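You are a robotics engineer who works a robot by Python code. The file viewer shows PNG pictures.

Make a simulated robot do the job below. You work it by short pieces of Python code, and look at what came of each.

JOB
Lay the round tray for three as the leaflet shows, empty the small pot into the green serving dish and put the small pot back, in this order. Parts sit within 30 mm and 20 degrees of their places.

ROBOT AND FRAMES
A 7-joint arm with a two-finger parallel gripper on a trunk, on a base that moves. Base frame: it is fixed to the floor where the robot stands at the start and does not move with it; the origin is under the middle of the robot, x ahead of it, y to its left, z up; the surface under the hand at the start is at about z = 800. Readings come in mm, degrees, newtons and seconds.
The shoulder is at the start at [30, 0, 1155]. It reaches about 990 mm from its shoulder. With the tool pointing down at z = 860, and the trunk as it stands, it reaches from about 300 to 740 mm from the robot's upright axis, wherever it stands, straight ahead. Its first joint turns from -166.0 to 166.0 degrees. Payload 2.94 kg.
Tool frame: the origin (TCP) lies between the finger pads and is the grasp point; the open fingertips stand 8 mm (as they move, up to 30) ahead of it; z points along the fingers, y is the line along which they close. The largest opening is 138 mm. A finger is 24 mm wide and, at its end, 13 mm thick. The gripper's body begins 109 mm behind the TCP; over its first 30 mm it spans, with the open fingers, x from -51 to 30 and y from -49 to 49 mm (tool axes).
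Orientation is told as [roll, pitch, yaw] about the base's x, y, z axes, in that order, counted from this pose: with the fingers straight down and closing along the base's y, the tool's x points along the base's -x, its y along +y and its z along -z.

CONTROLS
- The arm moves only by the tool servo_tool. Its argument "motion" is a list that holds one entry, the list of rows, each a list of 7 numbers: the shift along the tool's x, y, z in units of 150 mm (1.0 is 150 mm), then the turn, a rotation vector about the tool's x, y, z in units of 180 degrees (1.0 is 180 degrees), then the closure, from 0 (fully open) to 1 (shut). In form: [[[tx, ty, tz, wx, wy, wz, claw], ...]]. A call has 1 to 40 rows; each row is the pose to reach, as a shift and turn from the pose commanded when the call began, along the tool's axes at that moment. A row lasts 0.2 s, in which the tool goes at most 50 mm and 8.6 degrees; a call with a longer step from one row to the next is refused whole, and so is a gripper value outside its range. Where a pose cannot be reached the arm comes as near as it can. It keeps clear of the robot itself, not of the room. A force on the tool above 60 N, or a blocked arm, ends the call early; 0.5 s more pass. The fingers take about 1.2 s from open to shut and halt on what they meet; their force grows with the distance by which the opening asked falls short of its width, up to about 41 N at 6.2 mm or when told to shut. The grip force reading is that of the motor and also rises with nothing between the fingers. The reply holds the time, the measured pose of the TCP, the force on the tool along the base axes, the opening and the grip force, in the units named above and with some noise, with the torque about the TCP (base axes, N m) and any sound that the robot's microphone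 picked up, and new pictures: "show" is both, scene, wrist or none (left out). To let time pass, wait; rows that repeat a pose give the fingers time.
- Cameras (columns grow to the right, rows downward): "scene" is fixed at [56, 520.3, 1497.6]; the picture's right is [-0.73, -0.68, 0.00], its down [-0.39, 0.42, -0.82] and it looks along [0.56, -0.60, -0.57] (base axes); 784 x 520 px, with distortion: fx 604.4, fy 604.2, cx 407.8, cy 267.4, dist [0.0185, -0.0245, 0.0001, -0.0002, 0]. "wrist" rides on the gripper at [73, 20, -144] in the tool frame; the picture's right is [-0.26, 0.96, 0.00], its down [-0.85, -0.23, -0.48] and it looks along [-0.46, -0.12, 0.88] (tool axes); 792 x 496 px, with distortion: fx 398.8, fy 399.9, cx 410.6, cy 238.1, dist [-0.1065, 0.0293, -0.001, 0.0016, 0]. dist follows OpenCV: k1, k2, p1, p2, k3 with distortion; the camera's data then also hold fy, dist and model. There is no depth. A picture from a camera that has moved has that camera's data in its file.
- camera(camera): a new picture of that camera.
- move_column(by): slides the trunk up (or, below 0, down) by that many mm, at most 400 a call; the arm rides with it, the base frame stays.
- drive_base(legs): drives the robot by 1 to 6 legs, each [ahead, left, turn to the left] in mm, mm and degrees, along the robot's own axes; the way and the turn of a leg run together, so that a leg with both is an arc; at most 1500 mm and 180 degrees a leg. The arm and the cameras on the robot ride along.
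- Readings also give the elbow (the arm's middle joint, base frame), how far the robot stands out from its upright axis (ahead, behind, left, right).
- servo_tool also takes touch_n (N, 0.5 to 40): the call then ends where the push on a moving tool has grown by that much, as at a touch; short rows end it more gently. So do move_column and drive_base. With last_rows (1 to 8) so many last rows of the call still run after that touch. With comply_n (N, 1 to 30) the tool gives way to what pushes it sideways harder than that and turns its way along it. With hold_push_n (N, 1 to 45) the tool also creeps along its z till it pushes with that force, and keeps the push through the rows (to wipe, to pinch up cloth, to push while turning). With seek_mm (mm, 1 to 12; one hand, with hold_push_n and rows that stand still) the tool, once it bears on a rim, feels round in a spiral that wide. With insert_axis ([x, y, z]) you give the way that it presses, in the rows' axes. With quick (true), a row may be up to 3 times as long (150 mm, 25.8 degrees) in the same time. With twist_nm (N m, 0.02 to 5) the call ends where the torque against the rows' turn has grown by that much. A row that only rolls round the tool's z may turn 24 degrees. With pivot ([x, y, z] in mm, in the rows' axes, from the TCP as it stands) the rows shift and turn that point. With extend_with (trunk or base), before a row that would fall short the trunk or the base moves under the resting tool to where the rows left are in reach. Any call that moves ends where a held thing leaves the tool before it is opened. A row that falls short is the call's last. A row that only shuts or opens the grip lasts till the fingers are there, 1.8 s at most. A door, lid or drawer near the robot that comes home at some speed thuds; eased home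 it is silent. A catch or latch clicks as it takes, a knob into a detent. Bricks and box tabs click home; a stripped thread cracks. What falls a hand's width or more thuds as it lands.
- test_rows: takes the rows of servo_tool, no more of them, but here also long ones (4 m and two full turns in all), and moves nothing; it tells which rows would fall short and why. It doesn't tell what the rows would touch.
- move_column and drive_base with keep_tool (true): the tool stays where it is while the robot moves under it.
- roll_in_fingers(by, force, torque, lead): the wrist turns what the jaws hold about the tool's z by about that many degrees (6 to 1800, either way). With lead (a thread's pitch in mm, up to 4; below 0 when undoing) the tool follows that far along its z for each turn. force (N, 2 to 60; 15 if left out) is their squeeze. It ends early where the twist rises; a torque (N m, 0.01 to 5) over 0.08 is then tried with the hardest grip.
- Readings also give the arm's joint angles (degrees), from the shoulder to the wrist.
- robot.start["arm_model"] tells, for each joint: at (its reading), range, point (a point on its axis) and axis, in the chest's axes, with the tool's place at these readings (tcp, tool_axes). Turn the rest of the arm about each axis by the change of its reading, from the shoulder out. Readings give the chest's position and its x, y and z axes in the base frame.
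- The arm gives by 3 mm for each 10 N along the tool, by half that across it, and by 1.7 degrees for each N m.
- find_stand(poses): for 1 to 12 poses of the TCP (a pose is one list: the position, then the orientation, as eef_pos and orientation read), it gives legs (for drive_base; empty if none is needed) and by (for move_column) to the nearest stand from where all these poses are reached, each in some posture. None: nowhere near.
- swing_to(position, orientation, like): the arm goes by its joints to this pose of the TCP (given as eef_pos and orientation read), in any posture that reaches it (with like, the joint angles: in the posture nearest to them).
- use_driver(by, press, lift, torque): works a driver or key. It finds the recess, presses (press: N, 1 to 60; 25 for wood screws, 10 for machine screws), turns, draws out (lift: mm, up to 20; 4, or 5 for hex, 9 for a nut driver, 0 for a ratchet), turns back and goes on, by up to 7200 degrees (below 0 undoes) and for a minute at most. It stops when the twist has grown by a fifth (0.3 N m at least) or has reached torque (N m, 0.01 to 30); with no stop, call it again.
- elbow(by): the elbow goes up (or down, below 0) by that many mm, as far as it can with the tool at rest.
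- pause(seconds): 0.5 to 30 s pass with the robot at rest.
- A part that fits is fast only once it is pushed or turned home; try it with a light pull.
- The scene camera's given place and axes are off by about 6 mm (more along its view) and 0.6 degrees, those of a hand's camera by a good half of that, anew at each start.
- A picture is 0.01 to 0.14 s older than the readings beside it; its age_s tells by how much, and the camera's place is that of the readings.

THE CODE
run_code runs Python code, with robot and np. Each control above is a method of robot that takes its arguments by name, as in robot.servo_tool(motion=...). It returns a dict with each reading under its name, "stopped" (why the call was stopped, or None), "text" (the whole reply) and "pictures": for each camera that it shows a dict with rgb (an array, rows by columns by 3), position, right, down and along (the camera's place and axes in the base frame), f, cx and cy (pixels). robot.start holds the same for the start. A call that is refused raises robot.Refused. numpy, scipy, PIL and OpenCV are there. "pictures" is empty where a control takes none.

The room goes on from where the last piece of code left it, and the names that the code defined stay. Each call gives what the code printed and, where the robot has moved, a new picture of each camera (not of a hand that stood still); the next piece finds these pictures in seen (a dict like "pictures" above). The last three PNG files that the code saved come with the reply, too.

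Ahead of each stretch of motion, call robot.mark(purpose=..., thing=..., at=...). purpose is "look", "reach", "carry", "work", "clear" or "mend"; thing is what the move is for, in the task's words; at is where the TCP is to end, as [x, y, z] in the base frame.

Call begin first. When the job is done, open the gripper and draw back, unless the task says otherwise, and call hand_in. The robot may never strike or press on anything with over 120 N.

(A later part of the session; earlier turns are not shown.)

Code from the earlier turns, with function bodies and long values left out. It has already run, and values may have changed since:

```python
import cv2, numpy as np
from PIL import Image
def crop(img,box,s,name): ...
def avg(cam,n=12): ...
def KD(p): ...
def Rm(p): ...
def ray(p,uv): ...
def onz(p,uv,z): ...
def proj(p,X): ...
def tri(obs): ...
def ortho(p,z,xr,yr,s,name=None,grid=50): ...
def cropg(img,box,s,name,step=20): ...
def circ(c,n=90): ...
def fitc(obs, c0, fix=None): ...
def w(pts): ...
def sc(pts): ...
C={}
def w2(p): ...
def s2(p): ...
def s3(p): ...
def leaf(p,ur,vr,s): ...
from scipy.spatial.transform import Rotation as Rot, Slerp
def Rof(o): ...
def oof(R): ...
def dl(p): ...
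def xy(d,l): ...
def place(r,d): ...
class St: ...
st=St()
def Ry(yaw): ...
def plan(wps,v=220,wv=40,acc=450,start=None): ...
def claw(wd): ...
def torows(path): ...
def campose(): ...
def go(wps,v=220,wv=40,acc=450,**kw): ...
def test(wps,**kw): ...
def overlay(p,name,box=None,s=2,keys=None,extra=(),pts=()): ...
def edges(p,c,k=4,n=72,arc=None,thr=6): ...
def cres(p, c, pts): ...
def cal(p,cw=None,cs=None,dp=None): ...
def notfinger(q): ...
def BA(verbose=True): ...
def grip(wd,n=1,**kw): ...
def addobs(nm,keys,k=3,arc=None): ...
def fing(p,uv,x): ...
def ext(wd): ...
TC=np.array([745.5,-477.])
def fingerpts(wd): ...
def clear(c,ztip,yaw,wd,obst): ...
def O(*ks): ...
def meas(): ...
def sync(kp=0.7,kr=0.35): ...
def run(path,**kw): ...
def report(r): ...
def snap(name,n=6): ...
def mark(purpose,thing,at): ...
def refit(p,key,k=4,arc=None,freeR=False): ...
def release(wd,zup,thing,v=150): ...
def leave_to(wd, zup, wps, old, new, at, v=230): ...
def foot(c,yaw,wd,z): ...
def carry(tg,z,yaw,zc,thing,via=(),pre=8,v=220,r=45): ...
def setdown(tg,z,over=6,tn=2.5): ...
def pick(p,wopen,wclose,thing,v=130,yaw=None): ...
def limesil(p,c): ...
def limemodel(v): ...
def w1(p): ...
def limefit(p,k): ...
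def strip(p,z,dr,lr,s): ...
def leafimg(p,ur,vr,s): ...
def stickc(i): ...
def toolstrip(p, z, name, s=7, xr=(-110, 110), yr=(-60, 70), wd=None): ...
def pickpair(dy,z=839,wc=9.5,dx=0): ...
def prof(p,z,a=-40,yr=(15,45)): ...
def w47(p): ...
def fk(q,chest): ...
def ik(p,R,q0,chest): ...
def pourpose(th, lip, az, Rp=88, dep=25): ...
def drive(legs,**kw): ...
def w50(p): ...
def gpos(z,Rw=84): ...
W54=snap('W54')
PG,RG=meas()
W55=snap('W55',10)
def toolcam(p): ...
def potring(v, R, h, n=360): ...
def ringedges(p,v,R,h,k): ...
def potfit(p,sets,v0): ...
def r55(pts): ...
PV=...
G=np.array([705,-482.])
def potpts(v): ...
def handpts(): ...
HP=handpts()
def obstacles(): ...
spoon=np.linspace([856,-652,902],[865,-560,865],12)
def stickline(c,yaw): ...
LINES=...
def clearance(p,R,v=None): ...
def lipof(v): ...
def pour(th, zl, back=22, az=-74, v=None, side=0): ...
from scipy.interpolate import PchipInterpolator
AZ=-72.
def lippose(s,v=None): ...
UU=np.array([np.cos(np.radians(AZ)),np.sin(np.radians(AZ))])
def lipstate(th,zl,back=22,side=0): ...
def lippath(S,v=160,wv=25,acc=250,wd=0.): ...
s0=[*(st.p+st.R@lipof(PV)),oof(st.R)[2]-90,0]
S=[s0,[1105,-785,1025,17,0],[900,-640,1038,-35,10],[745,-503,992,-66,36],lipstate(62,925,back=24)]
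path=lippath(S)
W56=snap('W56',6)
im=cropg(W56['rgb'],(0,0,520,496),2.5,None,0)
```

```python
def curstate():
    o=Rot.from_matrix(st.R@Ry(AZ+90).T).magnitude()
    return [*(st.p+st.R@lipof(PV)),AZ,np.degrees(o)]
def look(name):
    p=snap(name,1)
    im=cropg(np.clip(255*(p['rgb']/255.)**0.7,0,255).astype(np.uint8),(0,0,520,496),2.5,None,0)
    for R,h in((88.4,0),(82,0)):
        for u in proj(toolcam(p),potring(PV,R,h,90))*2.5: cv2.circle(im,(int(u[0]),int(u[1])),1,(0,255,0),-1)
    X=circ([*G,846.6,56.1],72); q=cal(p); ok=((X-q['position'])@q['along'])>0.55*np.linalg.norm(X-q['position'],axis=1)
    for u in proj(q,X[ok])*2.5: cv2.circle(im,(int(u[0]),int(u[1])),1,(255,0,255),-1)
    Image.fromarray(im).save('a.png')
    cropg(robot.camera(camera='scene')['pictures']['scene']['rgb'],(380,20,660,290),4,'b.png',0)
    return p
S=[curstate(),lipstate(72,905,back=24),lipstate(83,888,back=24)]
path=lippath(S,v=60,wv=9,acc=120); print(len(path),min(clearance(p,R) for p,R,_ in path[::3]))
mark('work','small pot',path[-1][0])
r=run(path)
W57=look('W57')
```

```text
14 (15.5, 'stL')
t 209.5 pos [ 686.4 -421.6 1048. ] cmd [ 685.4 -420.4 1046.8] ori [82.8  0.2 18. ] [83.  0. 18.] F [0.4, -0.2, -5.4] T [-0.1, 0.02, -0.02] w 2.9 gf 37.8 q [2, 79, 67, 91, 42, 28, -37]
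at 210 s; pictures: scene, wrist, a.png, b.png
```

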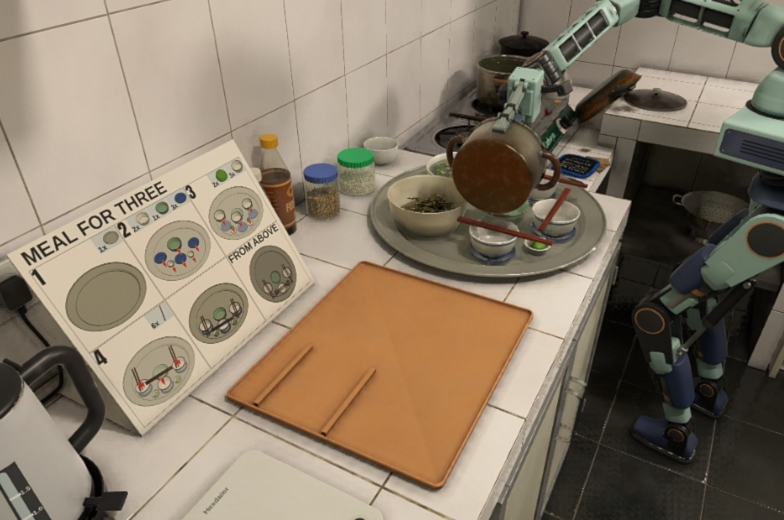

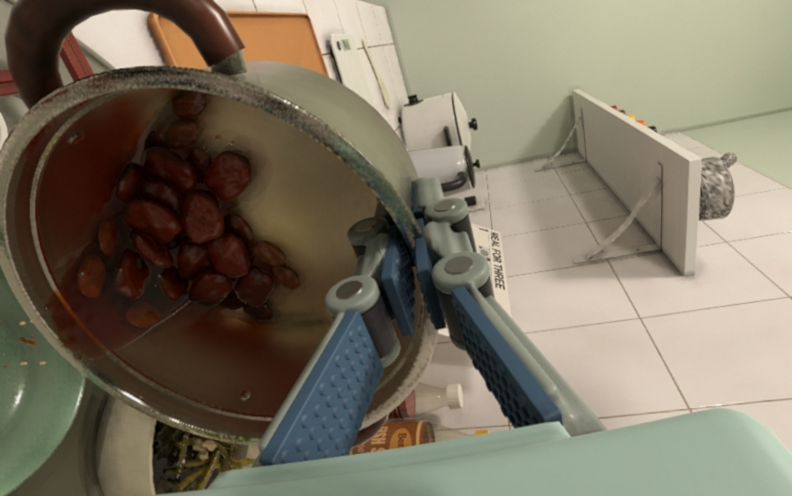

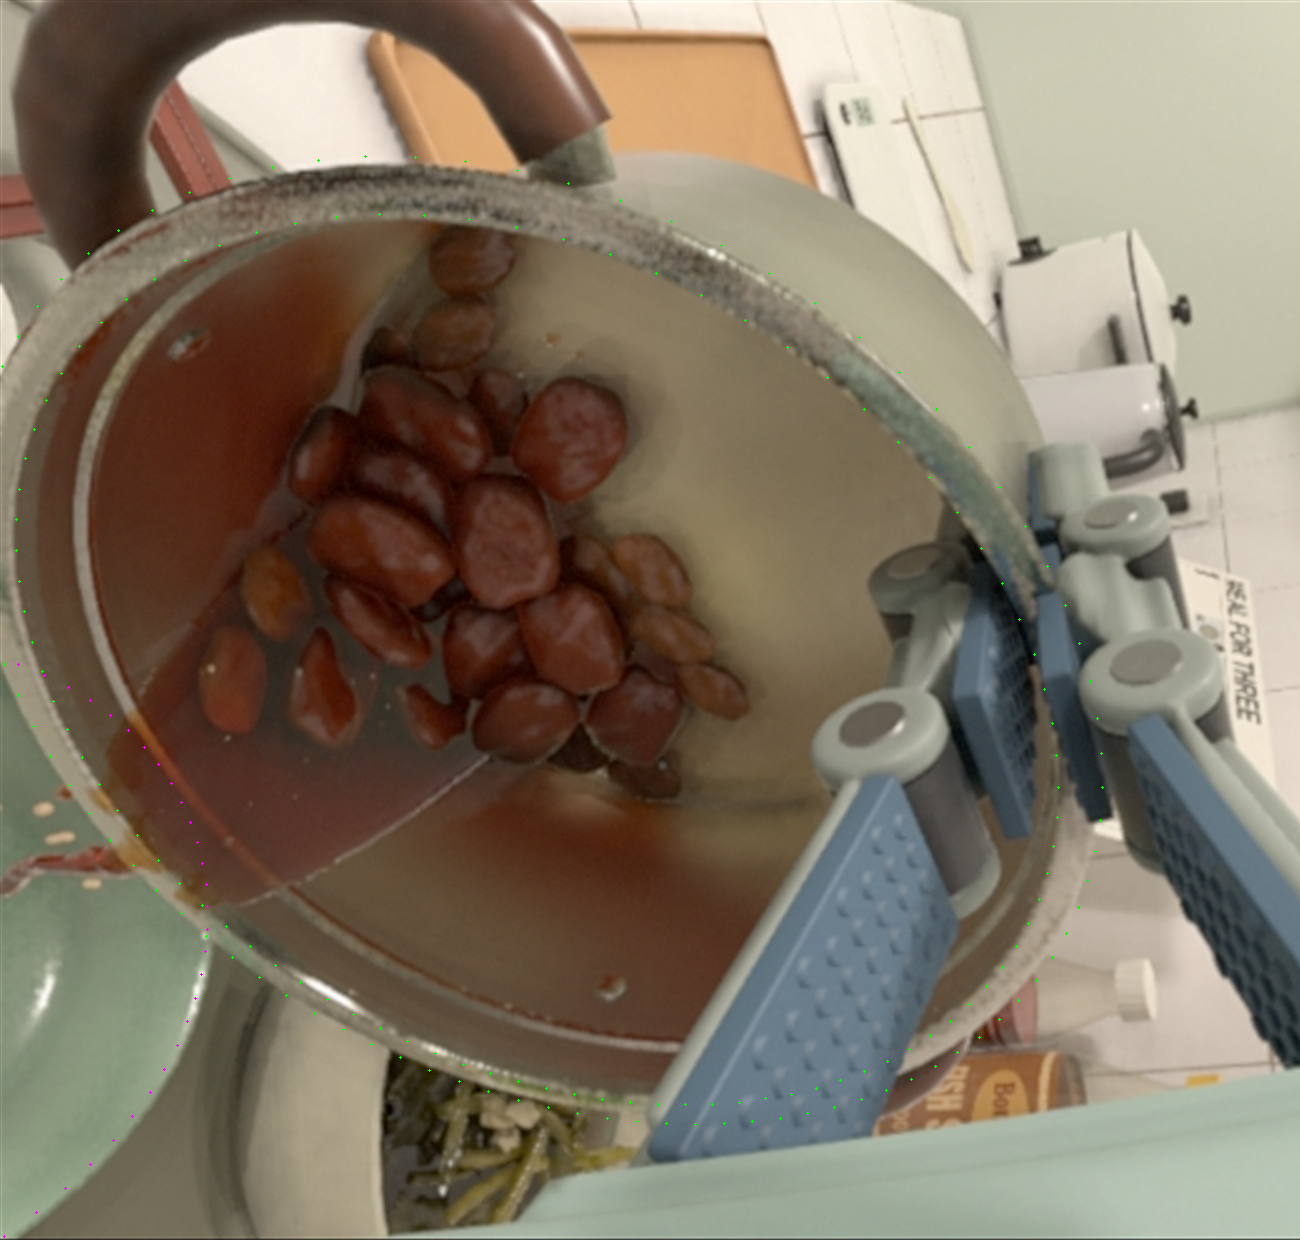

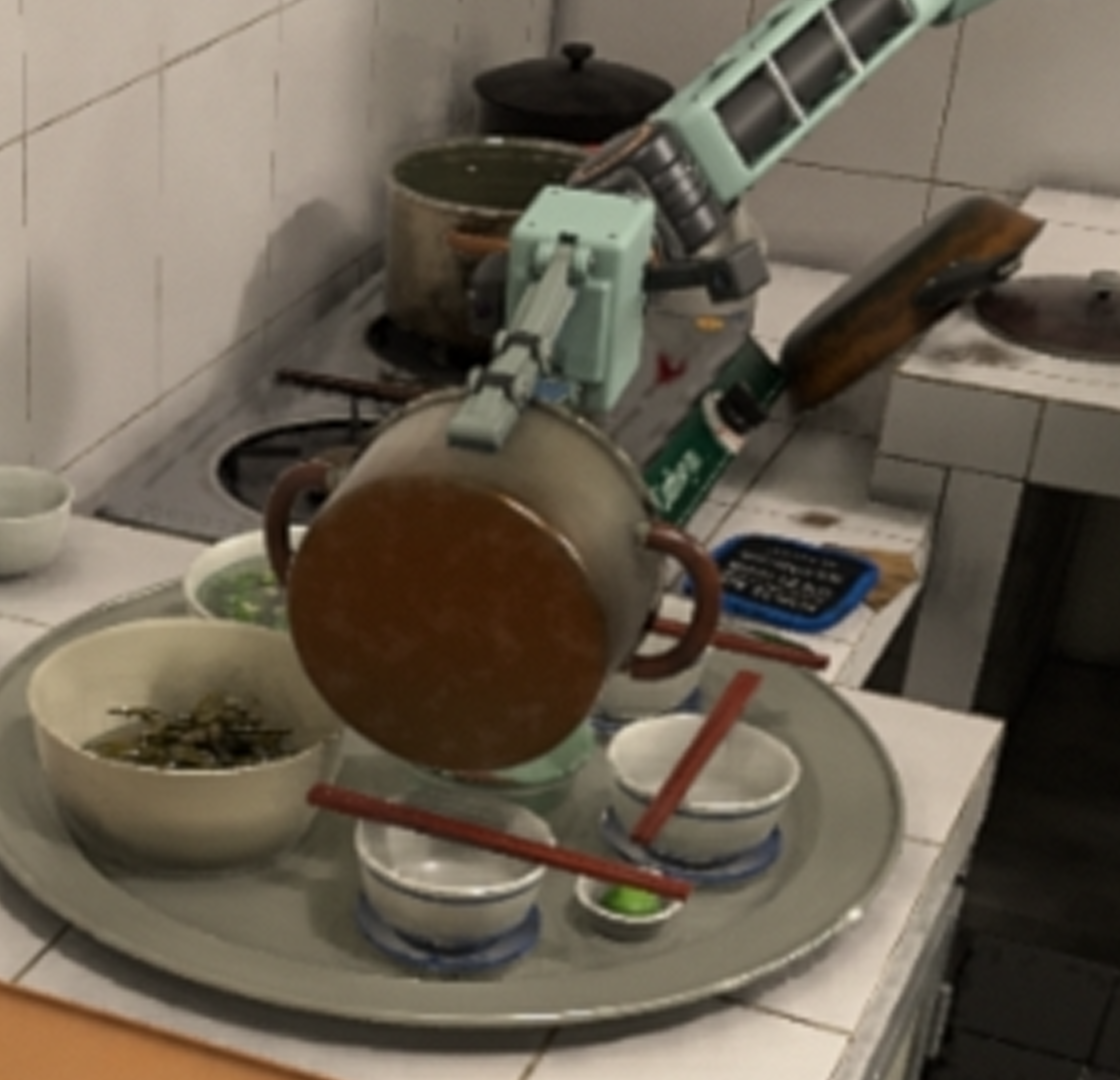

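```python
print('elbow',st.last['elbow'],dl(st.last['elbow']))
S=[curstate(),lipstate(90,878,back=23),lipstate(100,868,back=22)]
path=lippath(S,v=40,wv=5,acc=100); print(len(path),min(clearance(p,R) for p,R,_ in path[::4]))
mark('work','small pot',path[-1][0])
r=run(path)
print('elbow',st.last['elbow'],dl(st.last['elbow']))
W58=look('W58')
```

```text
elbow [701.0, -1000.9, 1210.1] [  418.06202199 -1148.22731015]
18 (15.2, 'big')
t 214.9 pos [ 699.8 -469.5 1031.5] cmd [ 700.9 -468.2 1031.7] ori [100.1   0.2  18.2] [100.   0.  18.] F [-0.2, 0.5, -4.9] T [-0.15, -0.08, -0.03] w 2.9 gf 37.8 q [9, 96, 70, 89, 41, 39, -49]
elbow [705.0, -1044.4, 1106.6] [  410.66709683 -1191.28035977]
at 216 s; pictures: scene, wrist, a.png, b.png
```

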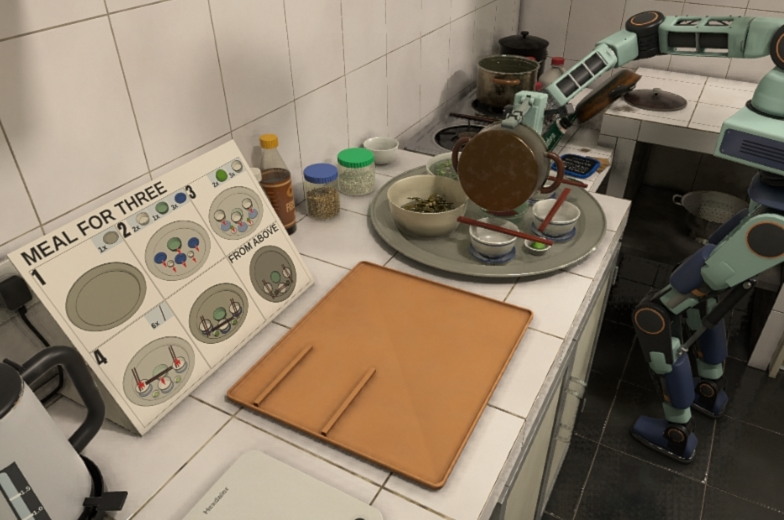

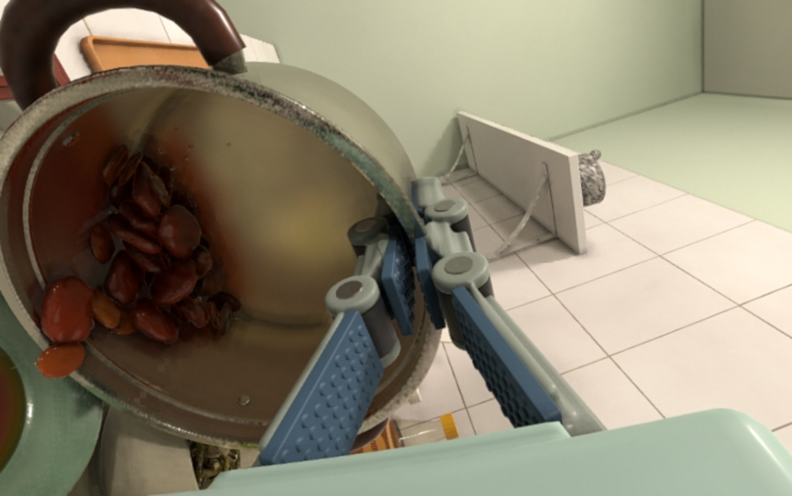

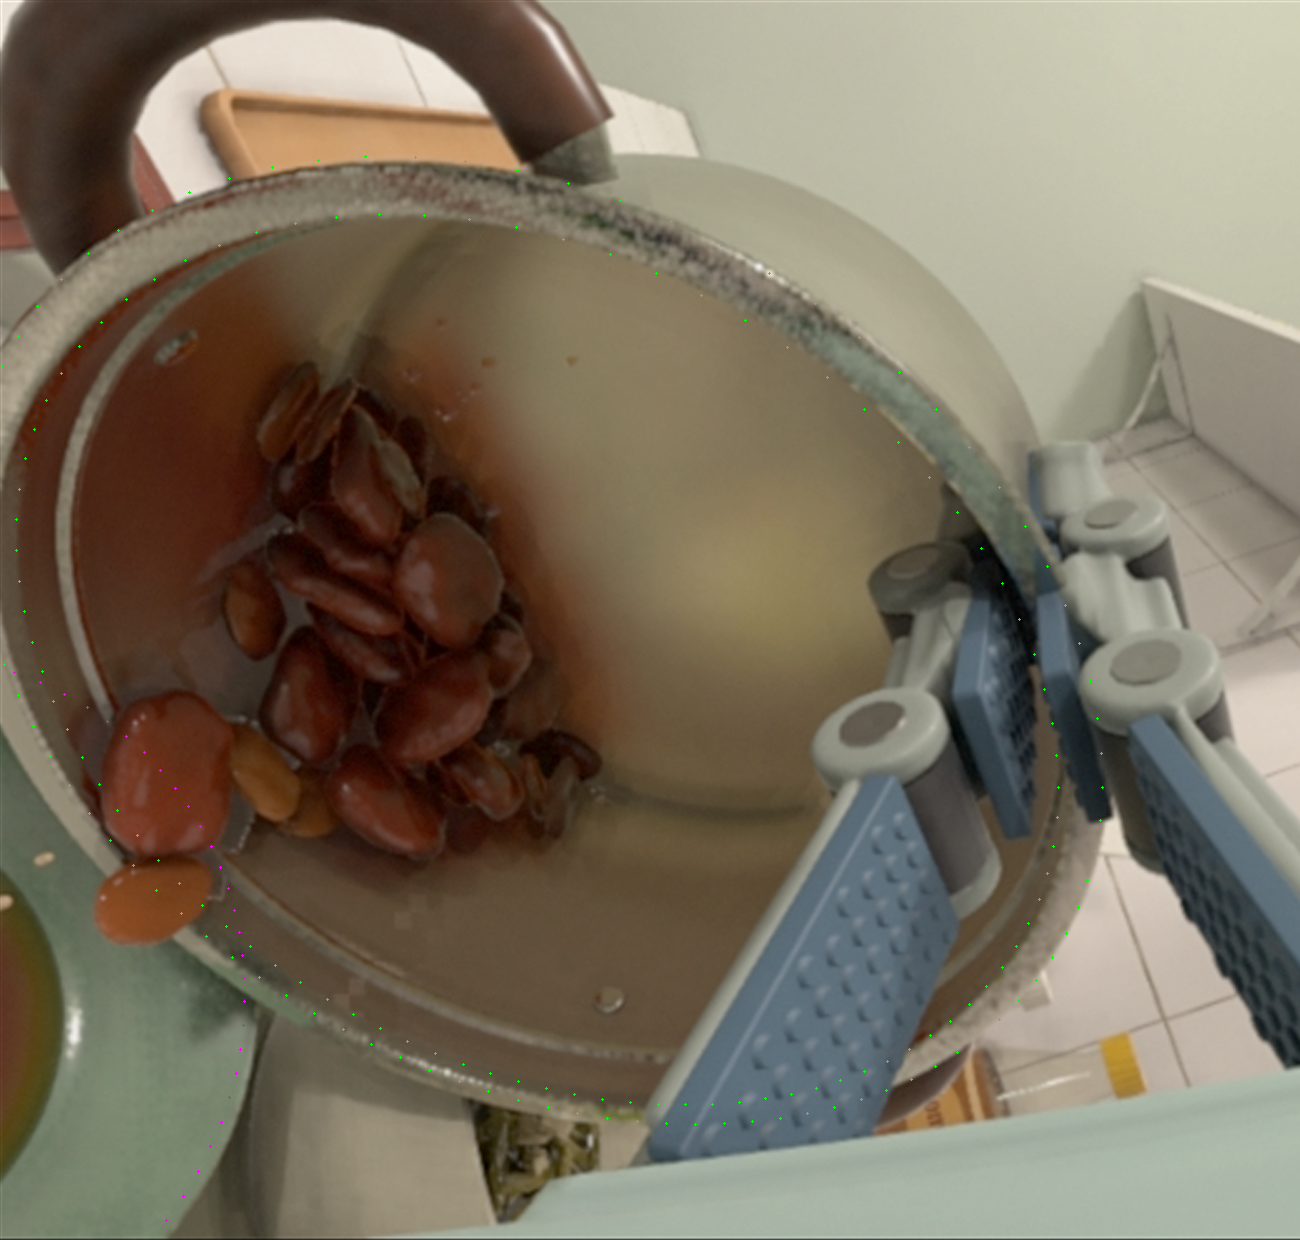

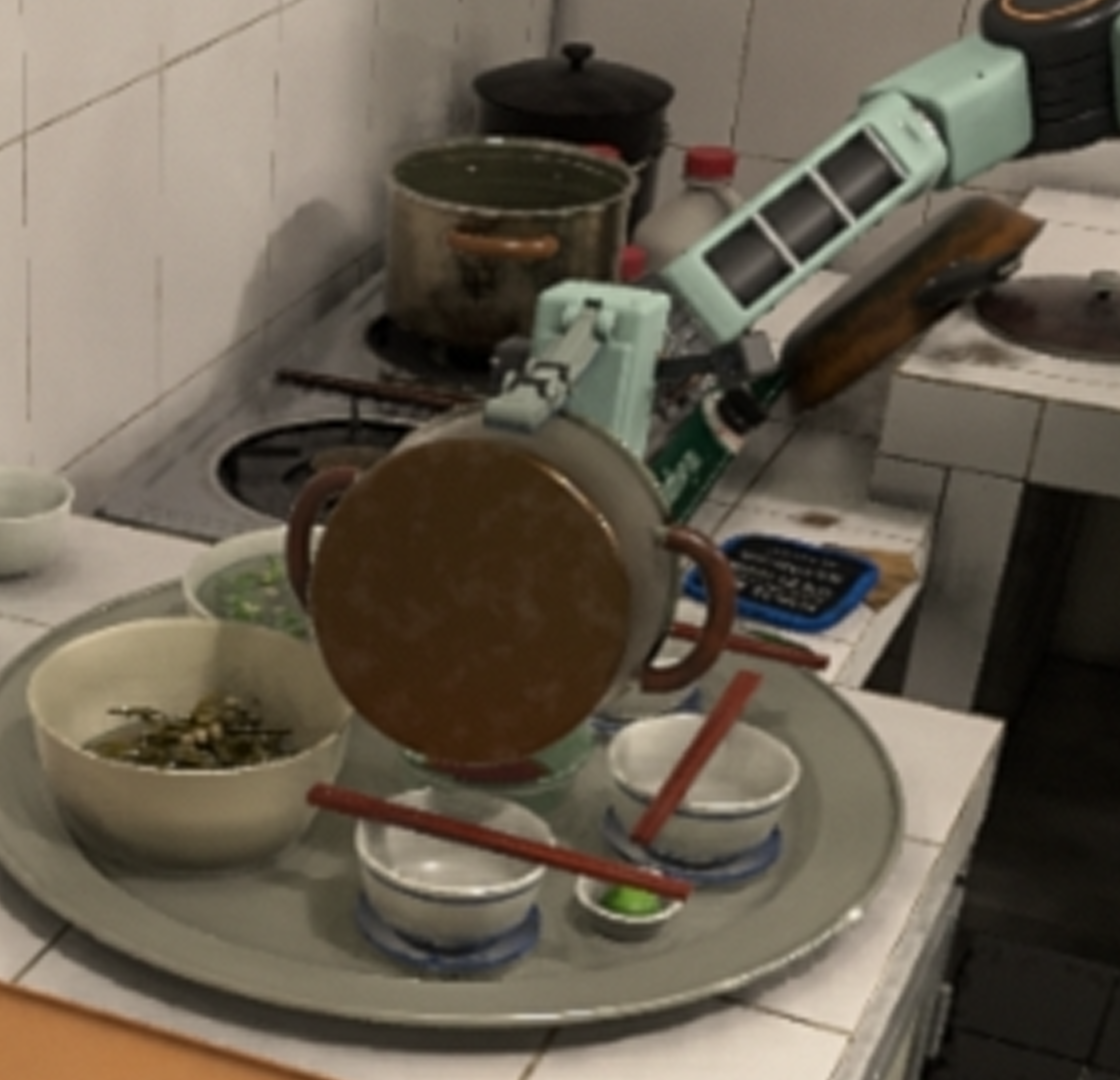

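```python
PV0=PV.copy()
s58=lambda p:np.array(p,float)/2.5
PV1,e=potfit(W58,[(87.3,0,s58([(0,345),(100,240),(240,178),(370,163),(530,175),(700,235),(850,335),(1000,485),(1103,830),(1060,955),(0,735),(90,850),(200,960),(310,1028),(480,1095),(620,1120)])),
 (81.3,0,s58([(10,470),(100,320),(250,235),(410,213),(600,245),(800,345),(900,435)])),(81.3,86,s58([(440,235),(380,300),(600,792),(700,812),(790,812)]))],PV0+[0,0,0,2,0])
PVa,e2=potfit(W55,[(87.3,0,r55([(781,215),(850,140),(1020,100),(1150,118),(1280,190),(1380,290),(1432,470),(790,435),(870,540),(1000,625),(1140,668)])),
 (81.3,0,r55([(790,330),(830,205),(920,145),(1030,129),(1150,152),(1260,215)])),(81.3,86,r55([(1050,160),(1010,215),(1000,270),(1020,350),(1080,425),(1170,475)]))],PV0)
print(PV1.round(1),e,PVa.round(1),e2,lipof(PV1),lipof(PVa))
pm,Rq=meas(); lip=pm+Rq@lipof(PV1); print('lip',lip.round(1),'back',-(lip[:2]-G)@UU,'side',(lip[:2]-G)@[-UU[1],UU[0]],clearance(pm,Rq,PV1))
PV=PV1
S=[curstate(),lipstate(108,865,back=21),lipstate(116,866,back=20)]
path=lippath(S,v=40,wv=3,acc=100); print(len(path),min(clearance(p,R) for p,R,_ in path[::4]))
print(robot.test_rows(motion=[torows(path[:40])])['text'])
```

```text
[  0.8 -79.3 -27.   -0.6  -0.3] 1.5611993218210816 [  1.1 -80.1 -25.7  -2.3  -1. ] 3.0665669071945607 [   0.83216023 -160.82747454  -26.2211094 ] [   1.08873175 -161.49057091  -22.36862436]
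lip [ 697.8 -467.8  868.6] back 15.695872335853469 side -2.435982452238049 (17.0, 'big')
28 (15.5, 'big')
every row is in reach
at 218 s; pictures: scene, wrist
```

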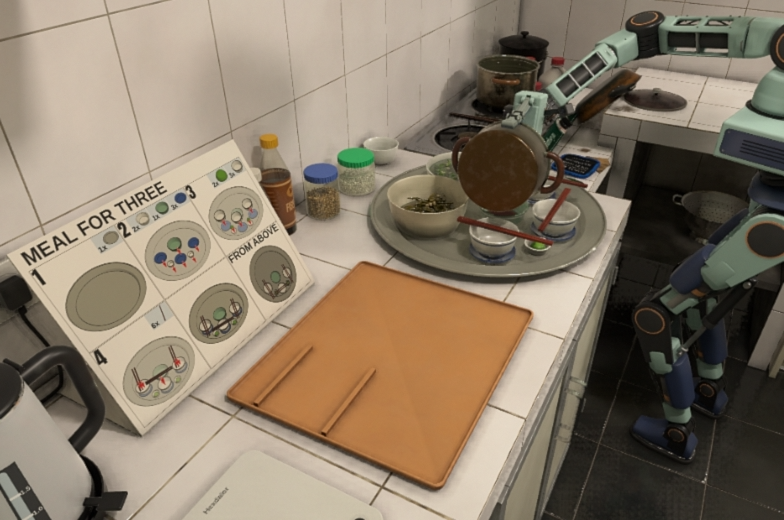

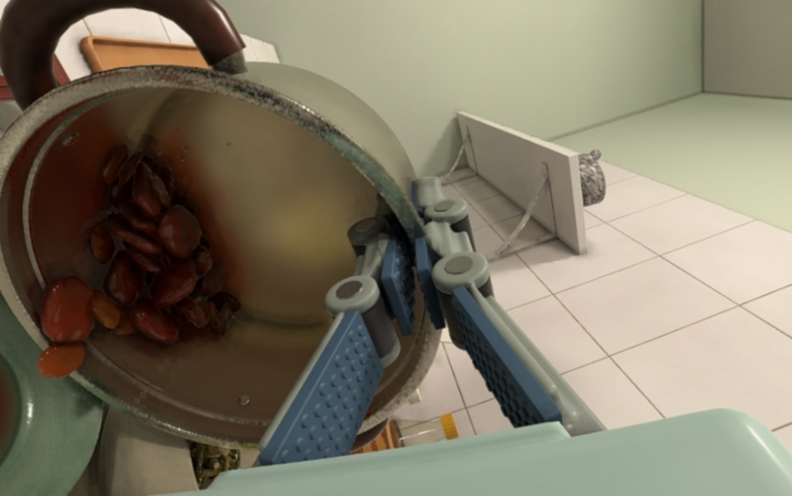

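```python
mark('work','small pot',path[-1][0])
r=run(path)
print('elbow',st.last['elbow'],dl(st.last['elbow']))
W59=look('W59')
```

```text
t 224.0 pos [ 712.6 -507.1 1021.8] cmd [ 714.1 -507.4 1022. ] ori [1.159e+02 1.000e-01 1.790e+01] [116.   0.  18.] F [0.1, -0.3, -3.4] T [-0.25, -0.07, 0.01] w 2.9 gf 38.2 q [10, 106, 69, 83, 43, 56, -56]
elbow [691.4, -1048.5, 1041.6] [  396.46934751 -1191.72071665]
at 225 s; pictures: scene, wrist, a.png, b.png
```

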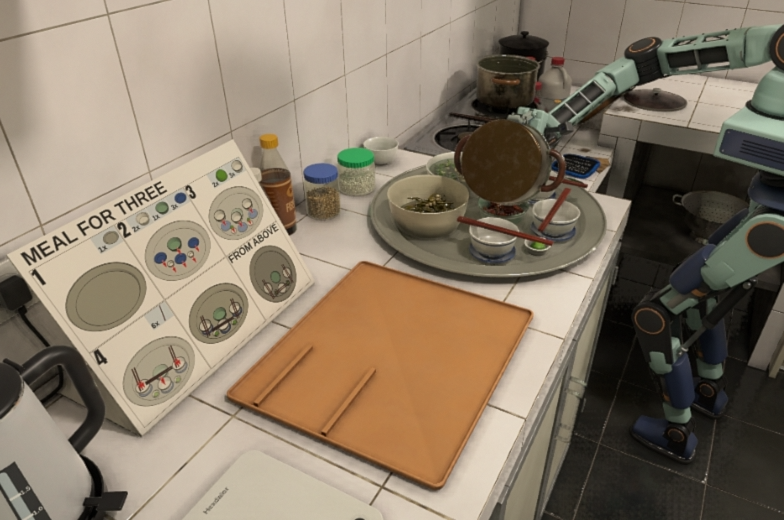

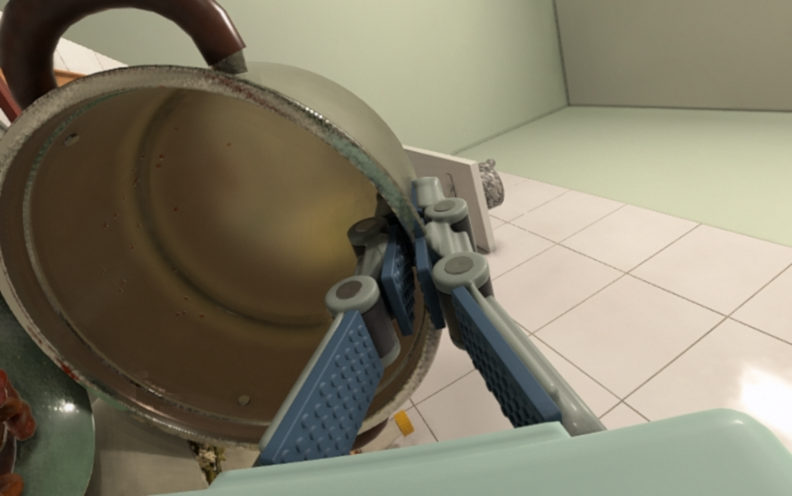

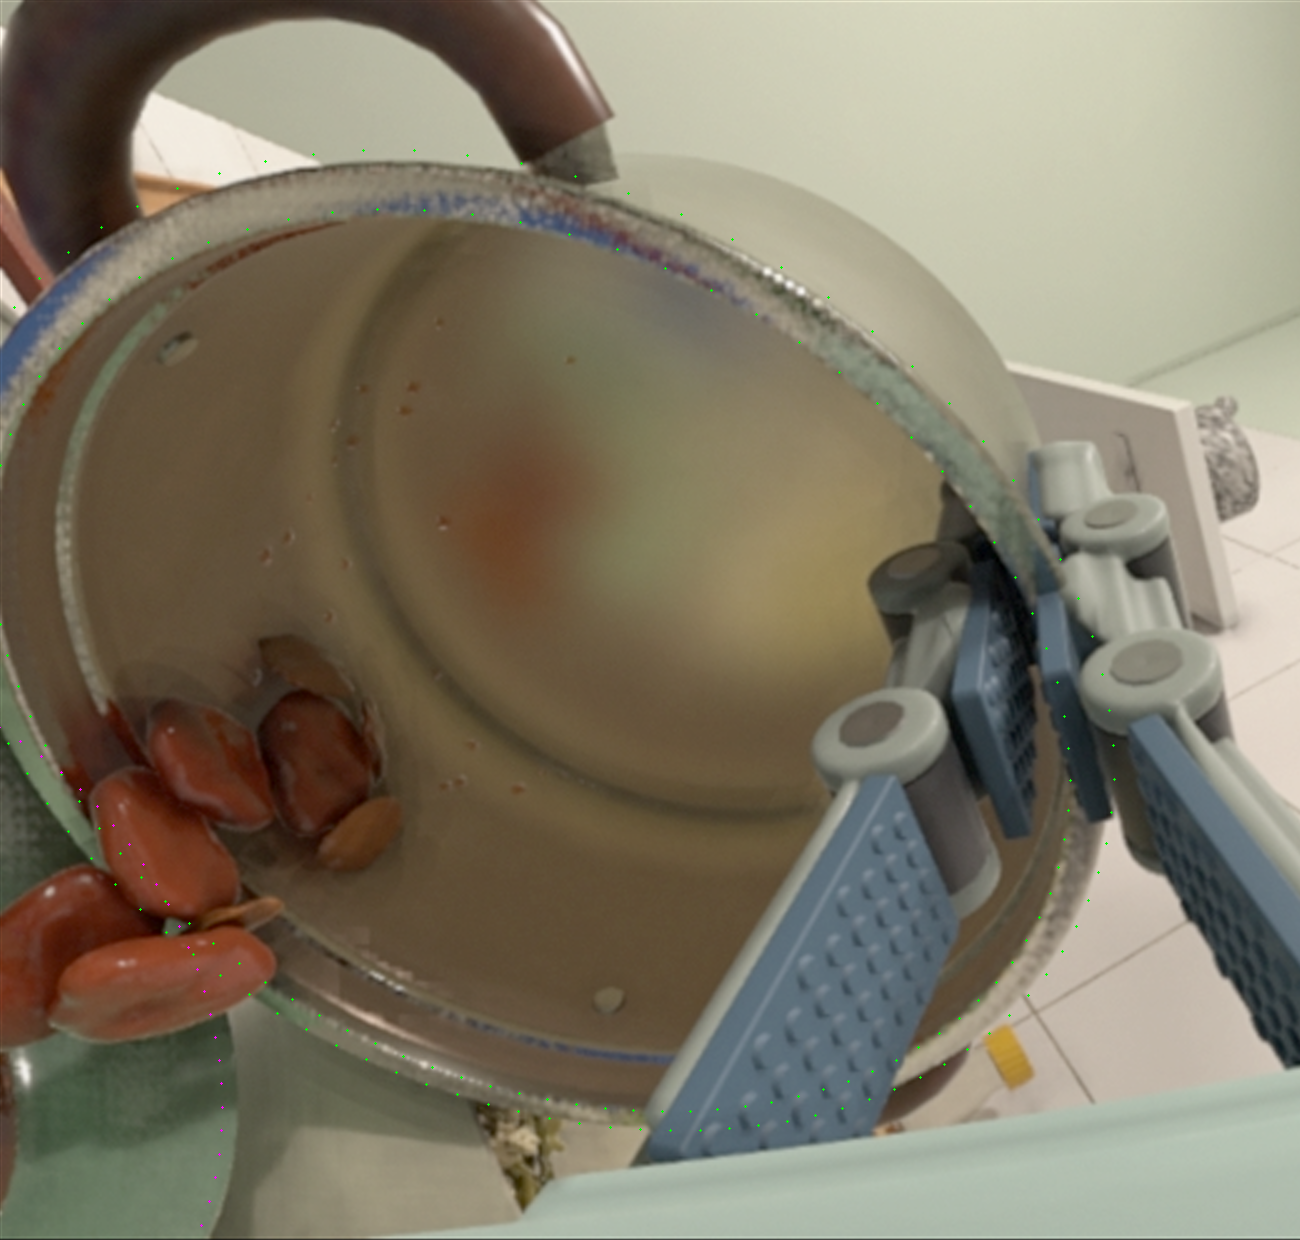

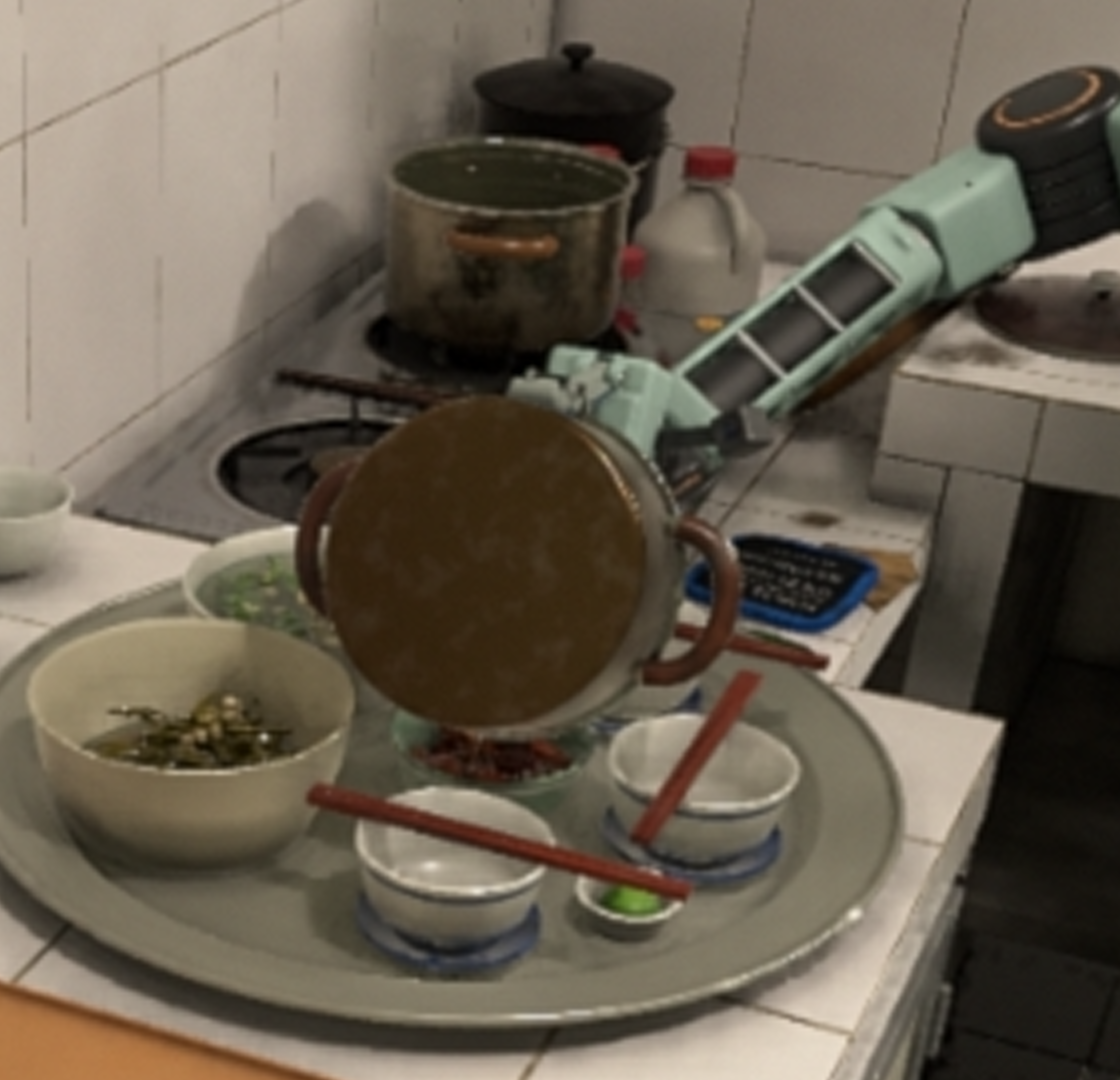

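```python
mark('work','small pot',st.p)
r=robot.pause(seconds=1.5); st.last=r; print(r['force'],r.get('mean force'),r['ft_torque'])
W60=look('W60')
lipback=PG+RG@lipof(PV)
hover=np.array([*lipback[:2],lipback[2]+22])
S=[curstate(),lipstate(100,876,back=20),lipstate(83,897,back=22),lipstate(60,937,back=24),[745,-503,997,-66,35],[900,-640,1038,-35,10],[1105,-780,1020,20,0],[lipback[0],lipback[1],965,oof(RG)[2]-90,0],[*hover,oof(RG)[2]-90,0]]
path=lippath(S,v=190,wv=30,acc=300); print(len(path),min(clearance(p,R) for p,R,_ in path[::2]),path[-1][0],PG)
print(robot.test_rows(motion=[torows(path[::-1][::2][::-1])])['text'])
```

```text
[-0.5, 0.1, -3.9] [0.03, 0.16, -4.12] [-0.18, -0.08, 0.02]
37 (20.3, 'big') [1009.87445657 -877.48942171  890.06982158] [1009.957903   -877.57214401  867.86308477]
every row is in reach
at 228 s; pictures: scene, wrist, a.png, b.png
```

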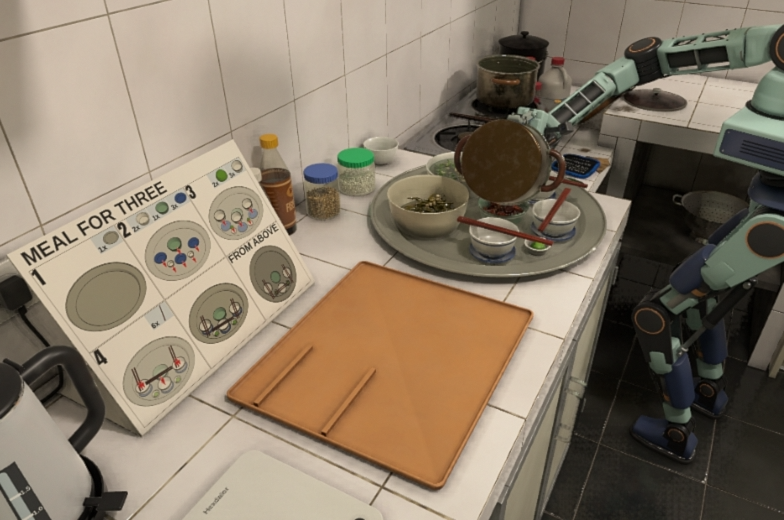

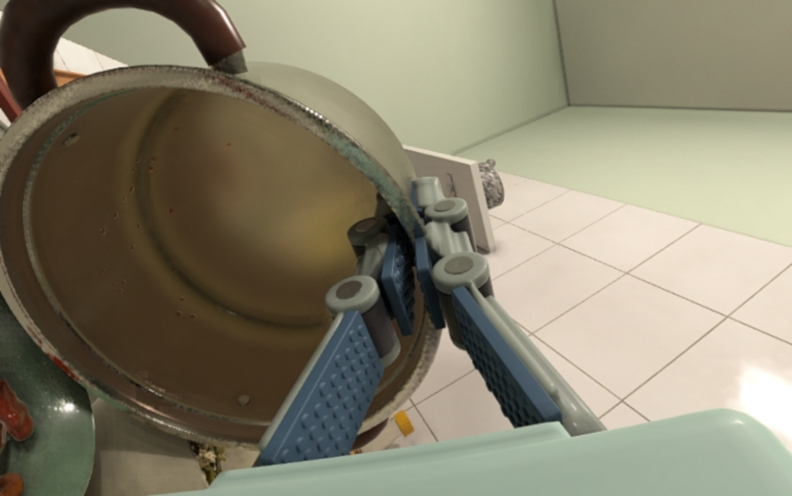

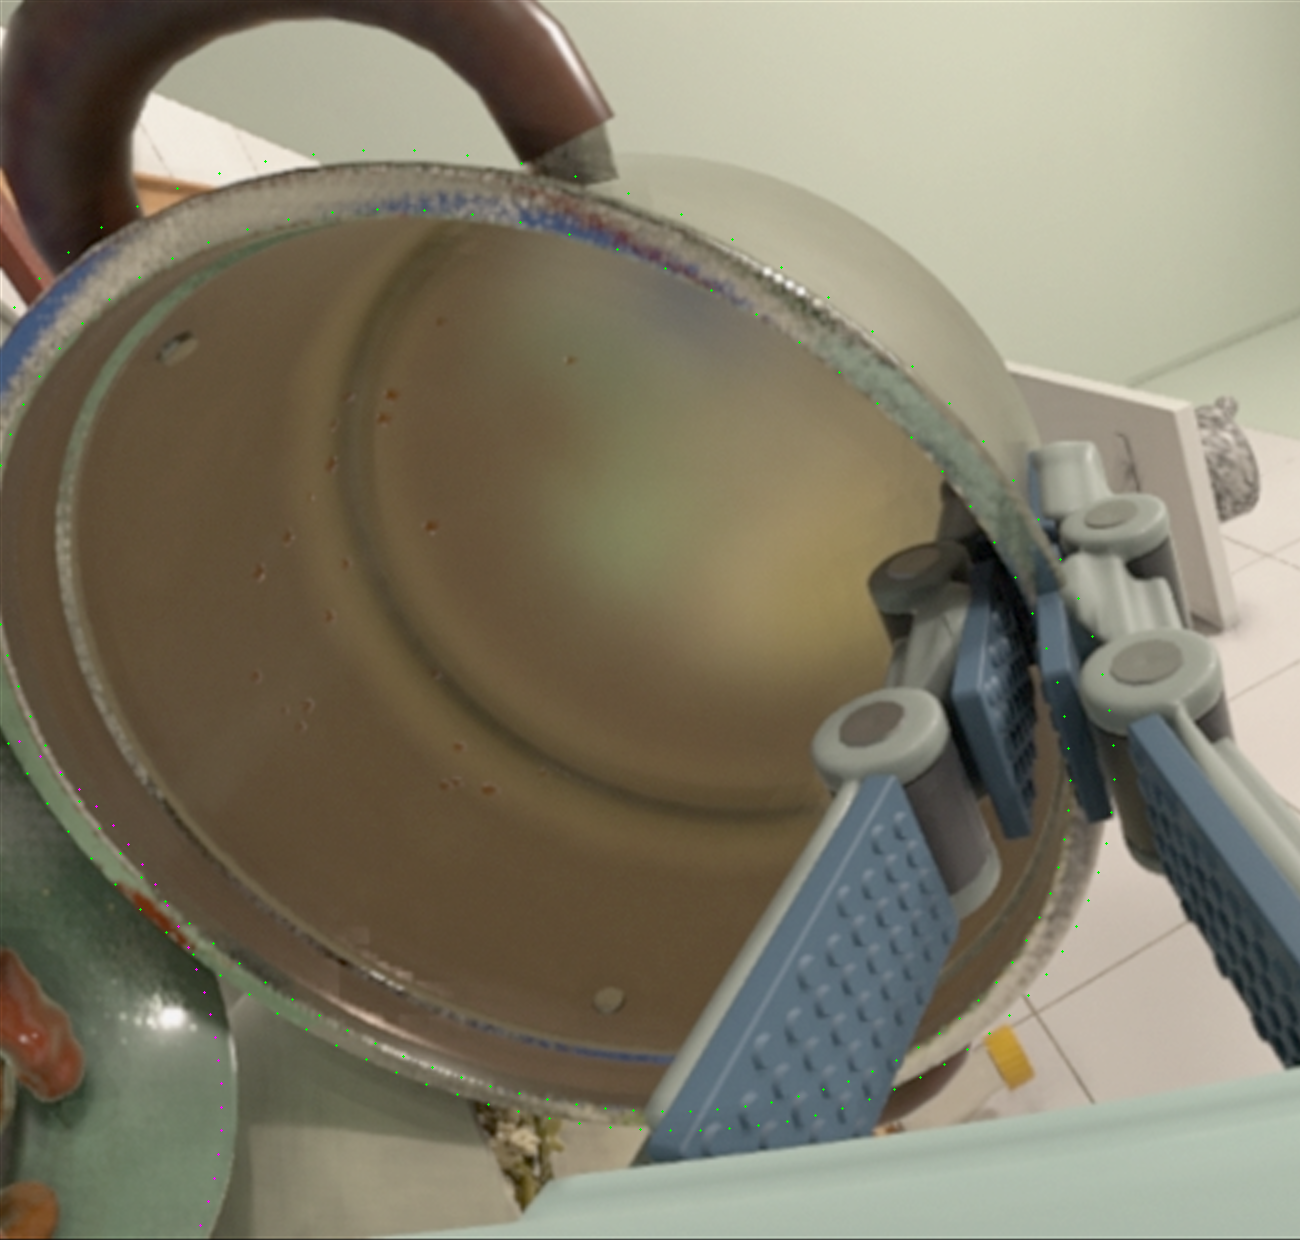

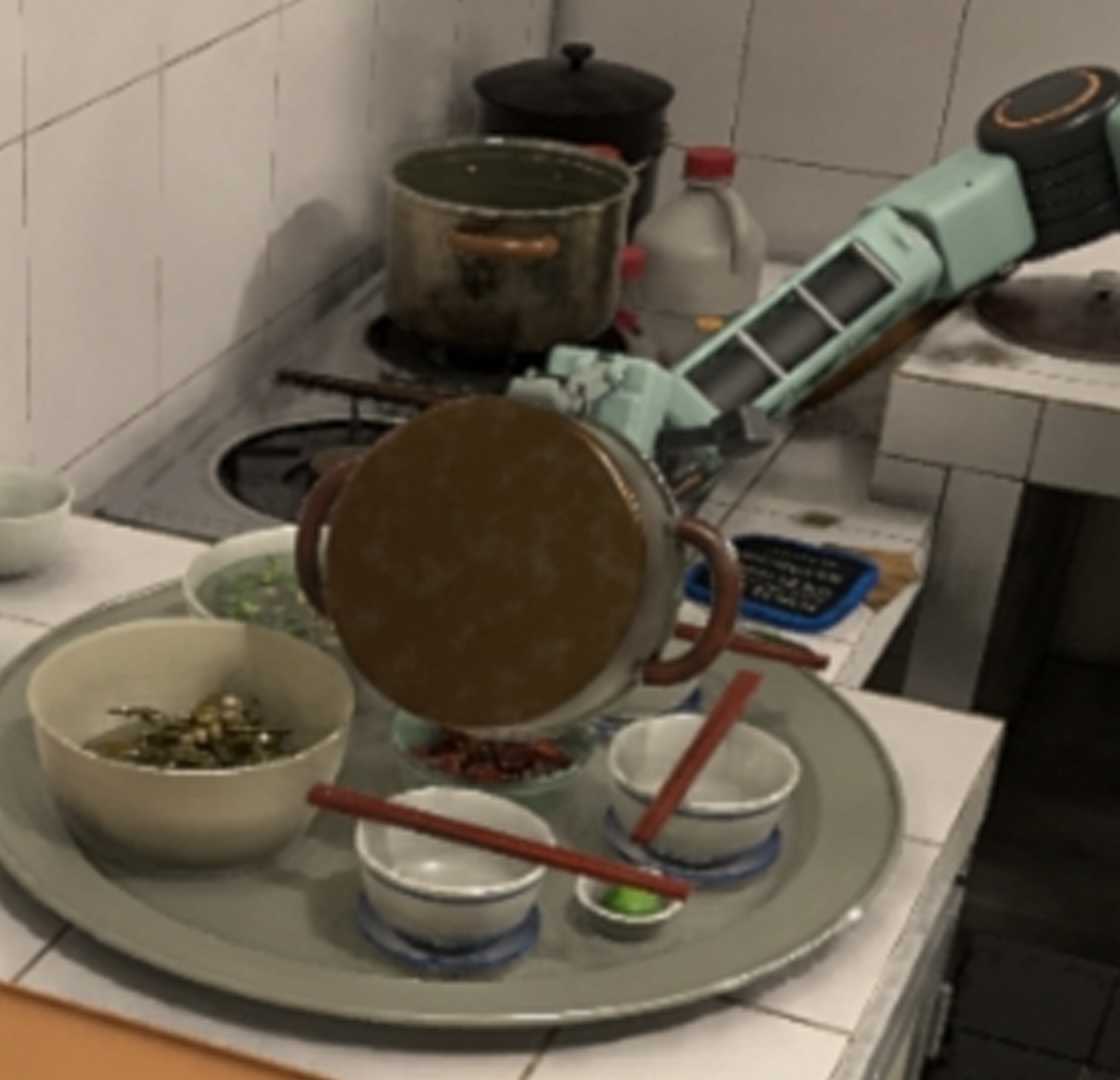

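```python
mark('carry','small pot',PG)
r=run(path)
W61=snap('W61',6)
print('elbow',st.last['elbow'])
Image.fromarray(np.hstack([cropg(W54['rgb'],(0,0,620,460),1.3,None,0),cropg(W61['rgb'],(0,0,620,460),1.3,None,0)])).save('a.png')
S2p=avg('scene',10)
cropg(S2p['rgb'],(360,60,620,290),5,'b.png',0)
```

```text
t 235.6 pos [1010.2 -876.3  890. ] cmd [1009.9 -877.5  890.1] ori [1.000e-01 1.000e-01 1.185e+02] [  0.    0.  118.8] F [0.2, -0.4, -4.5] T [-0.15, 0.26, -0.03] w 2.9 gf 37.9 q [-5, 67, 18, 47, -18, 68, -99]
elbow [687.1, -975.6, 1262.9]
at 236 s; pictures: scene, wrist, a.png, b.png
```

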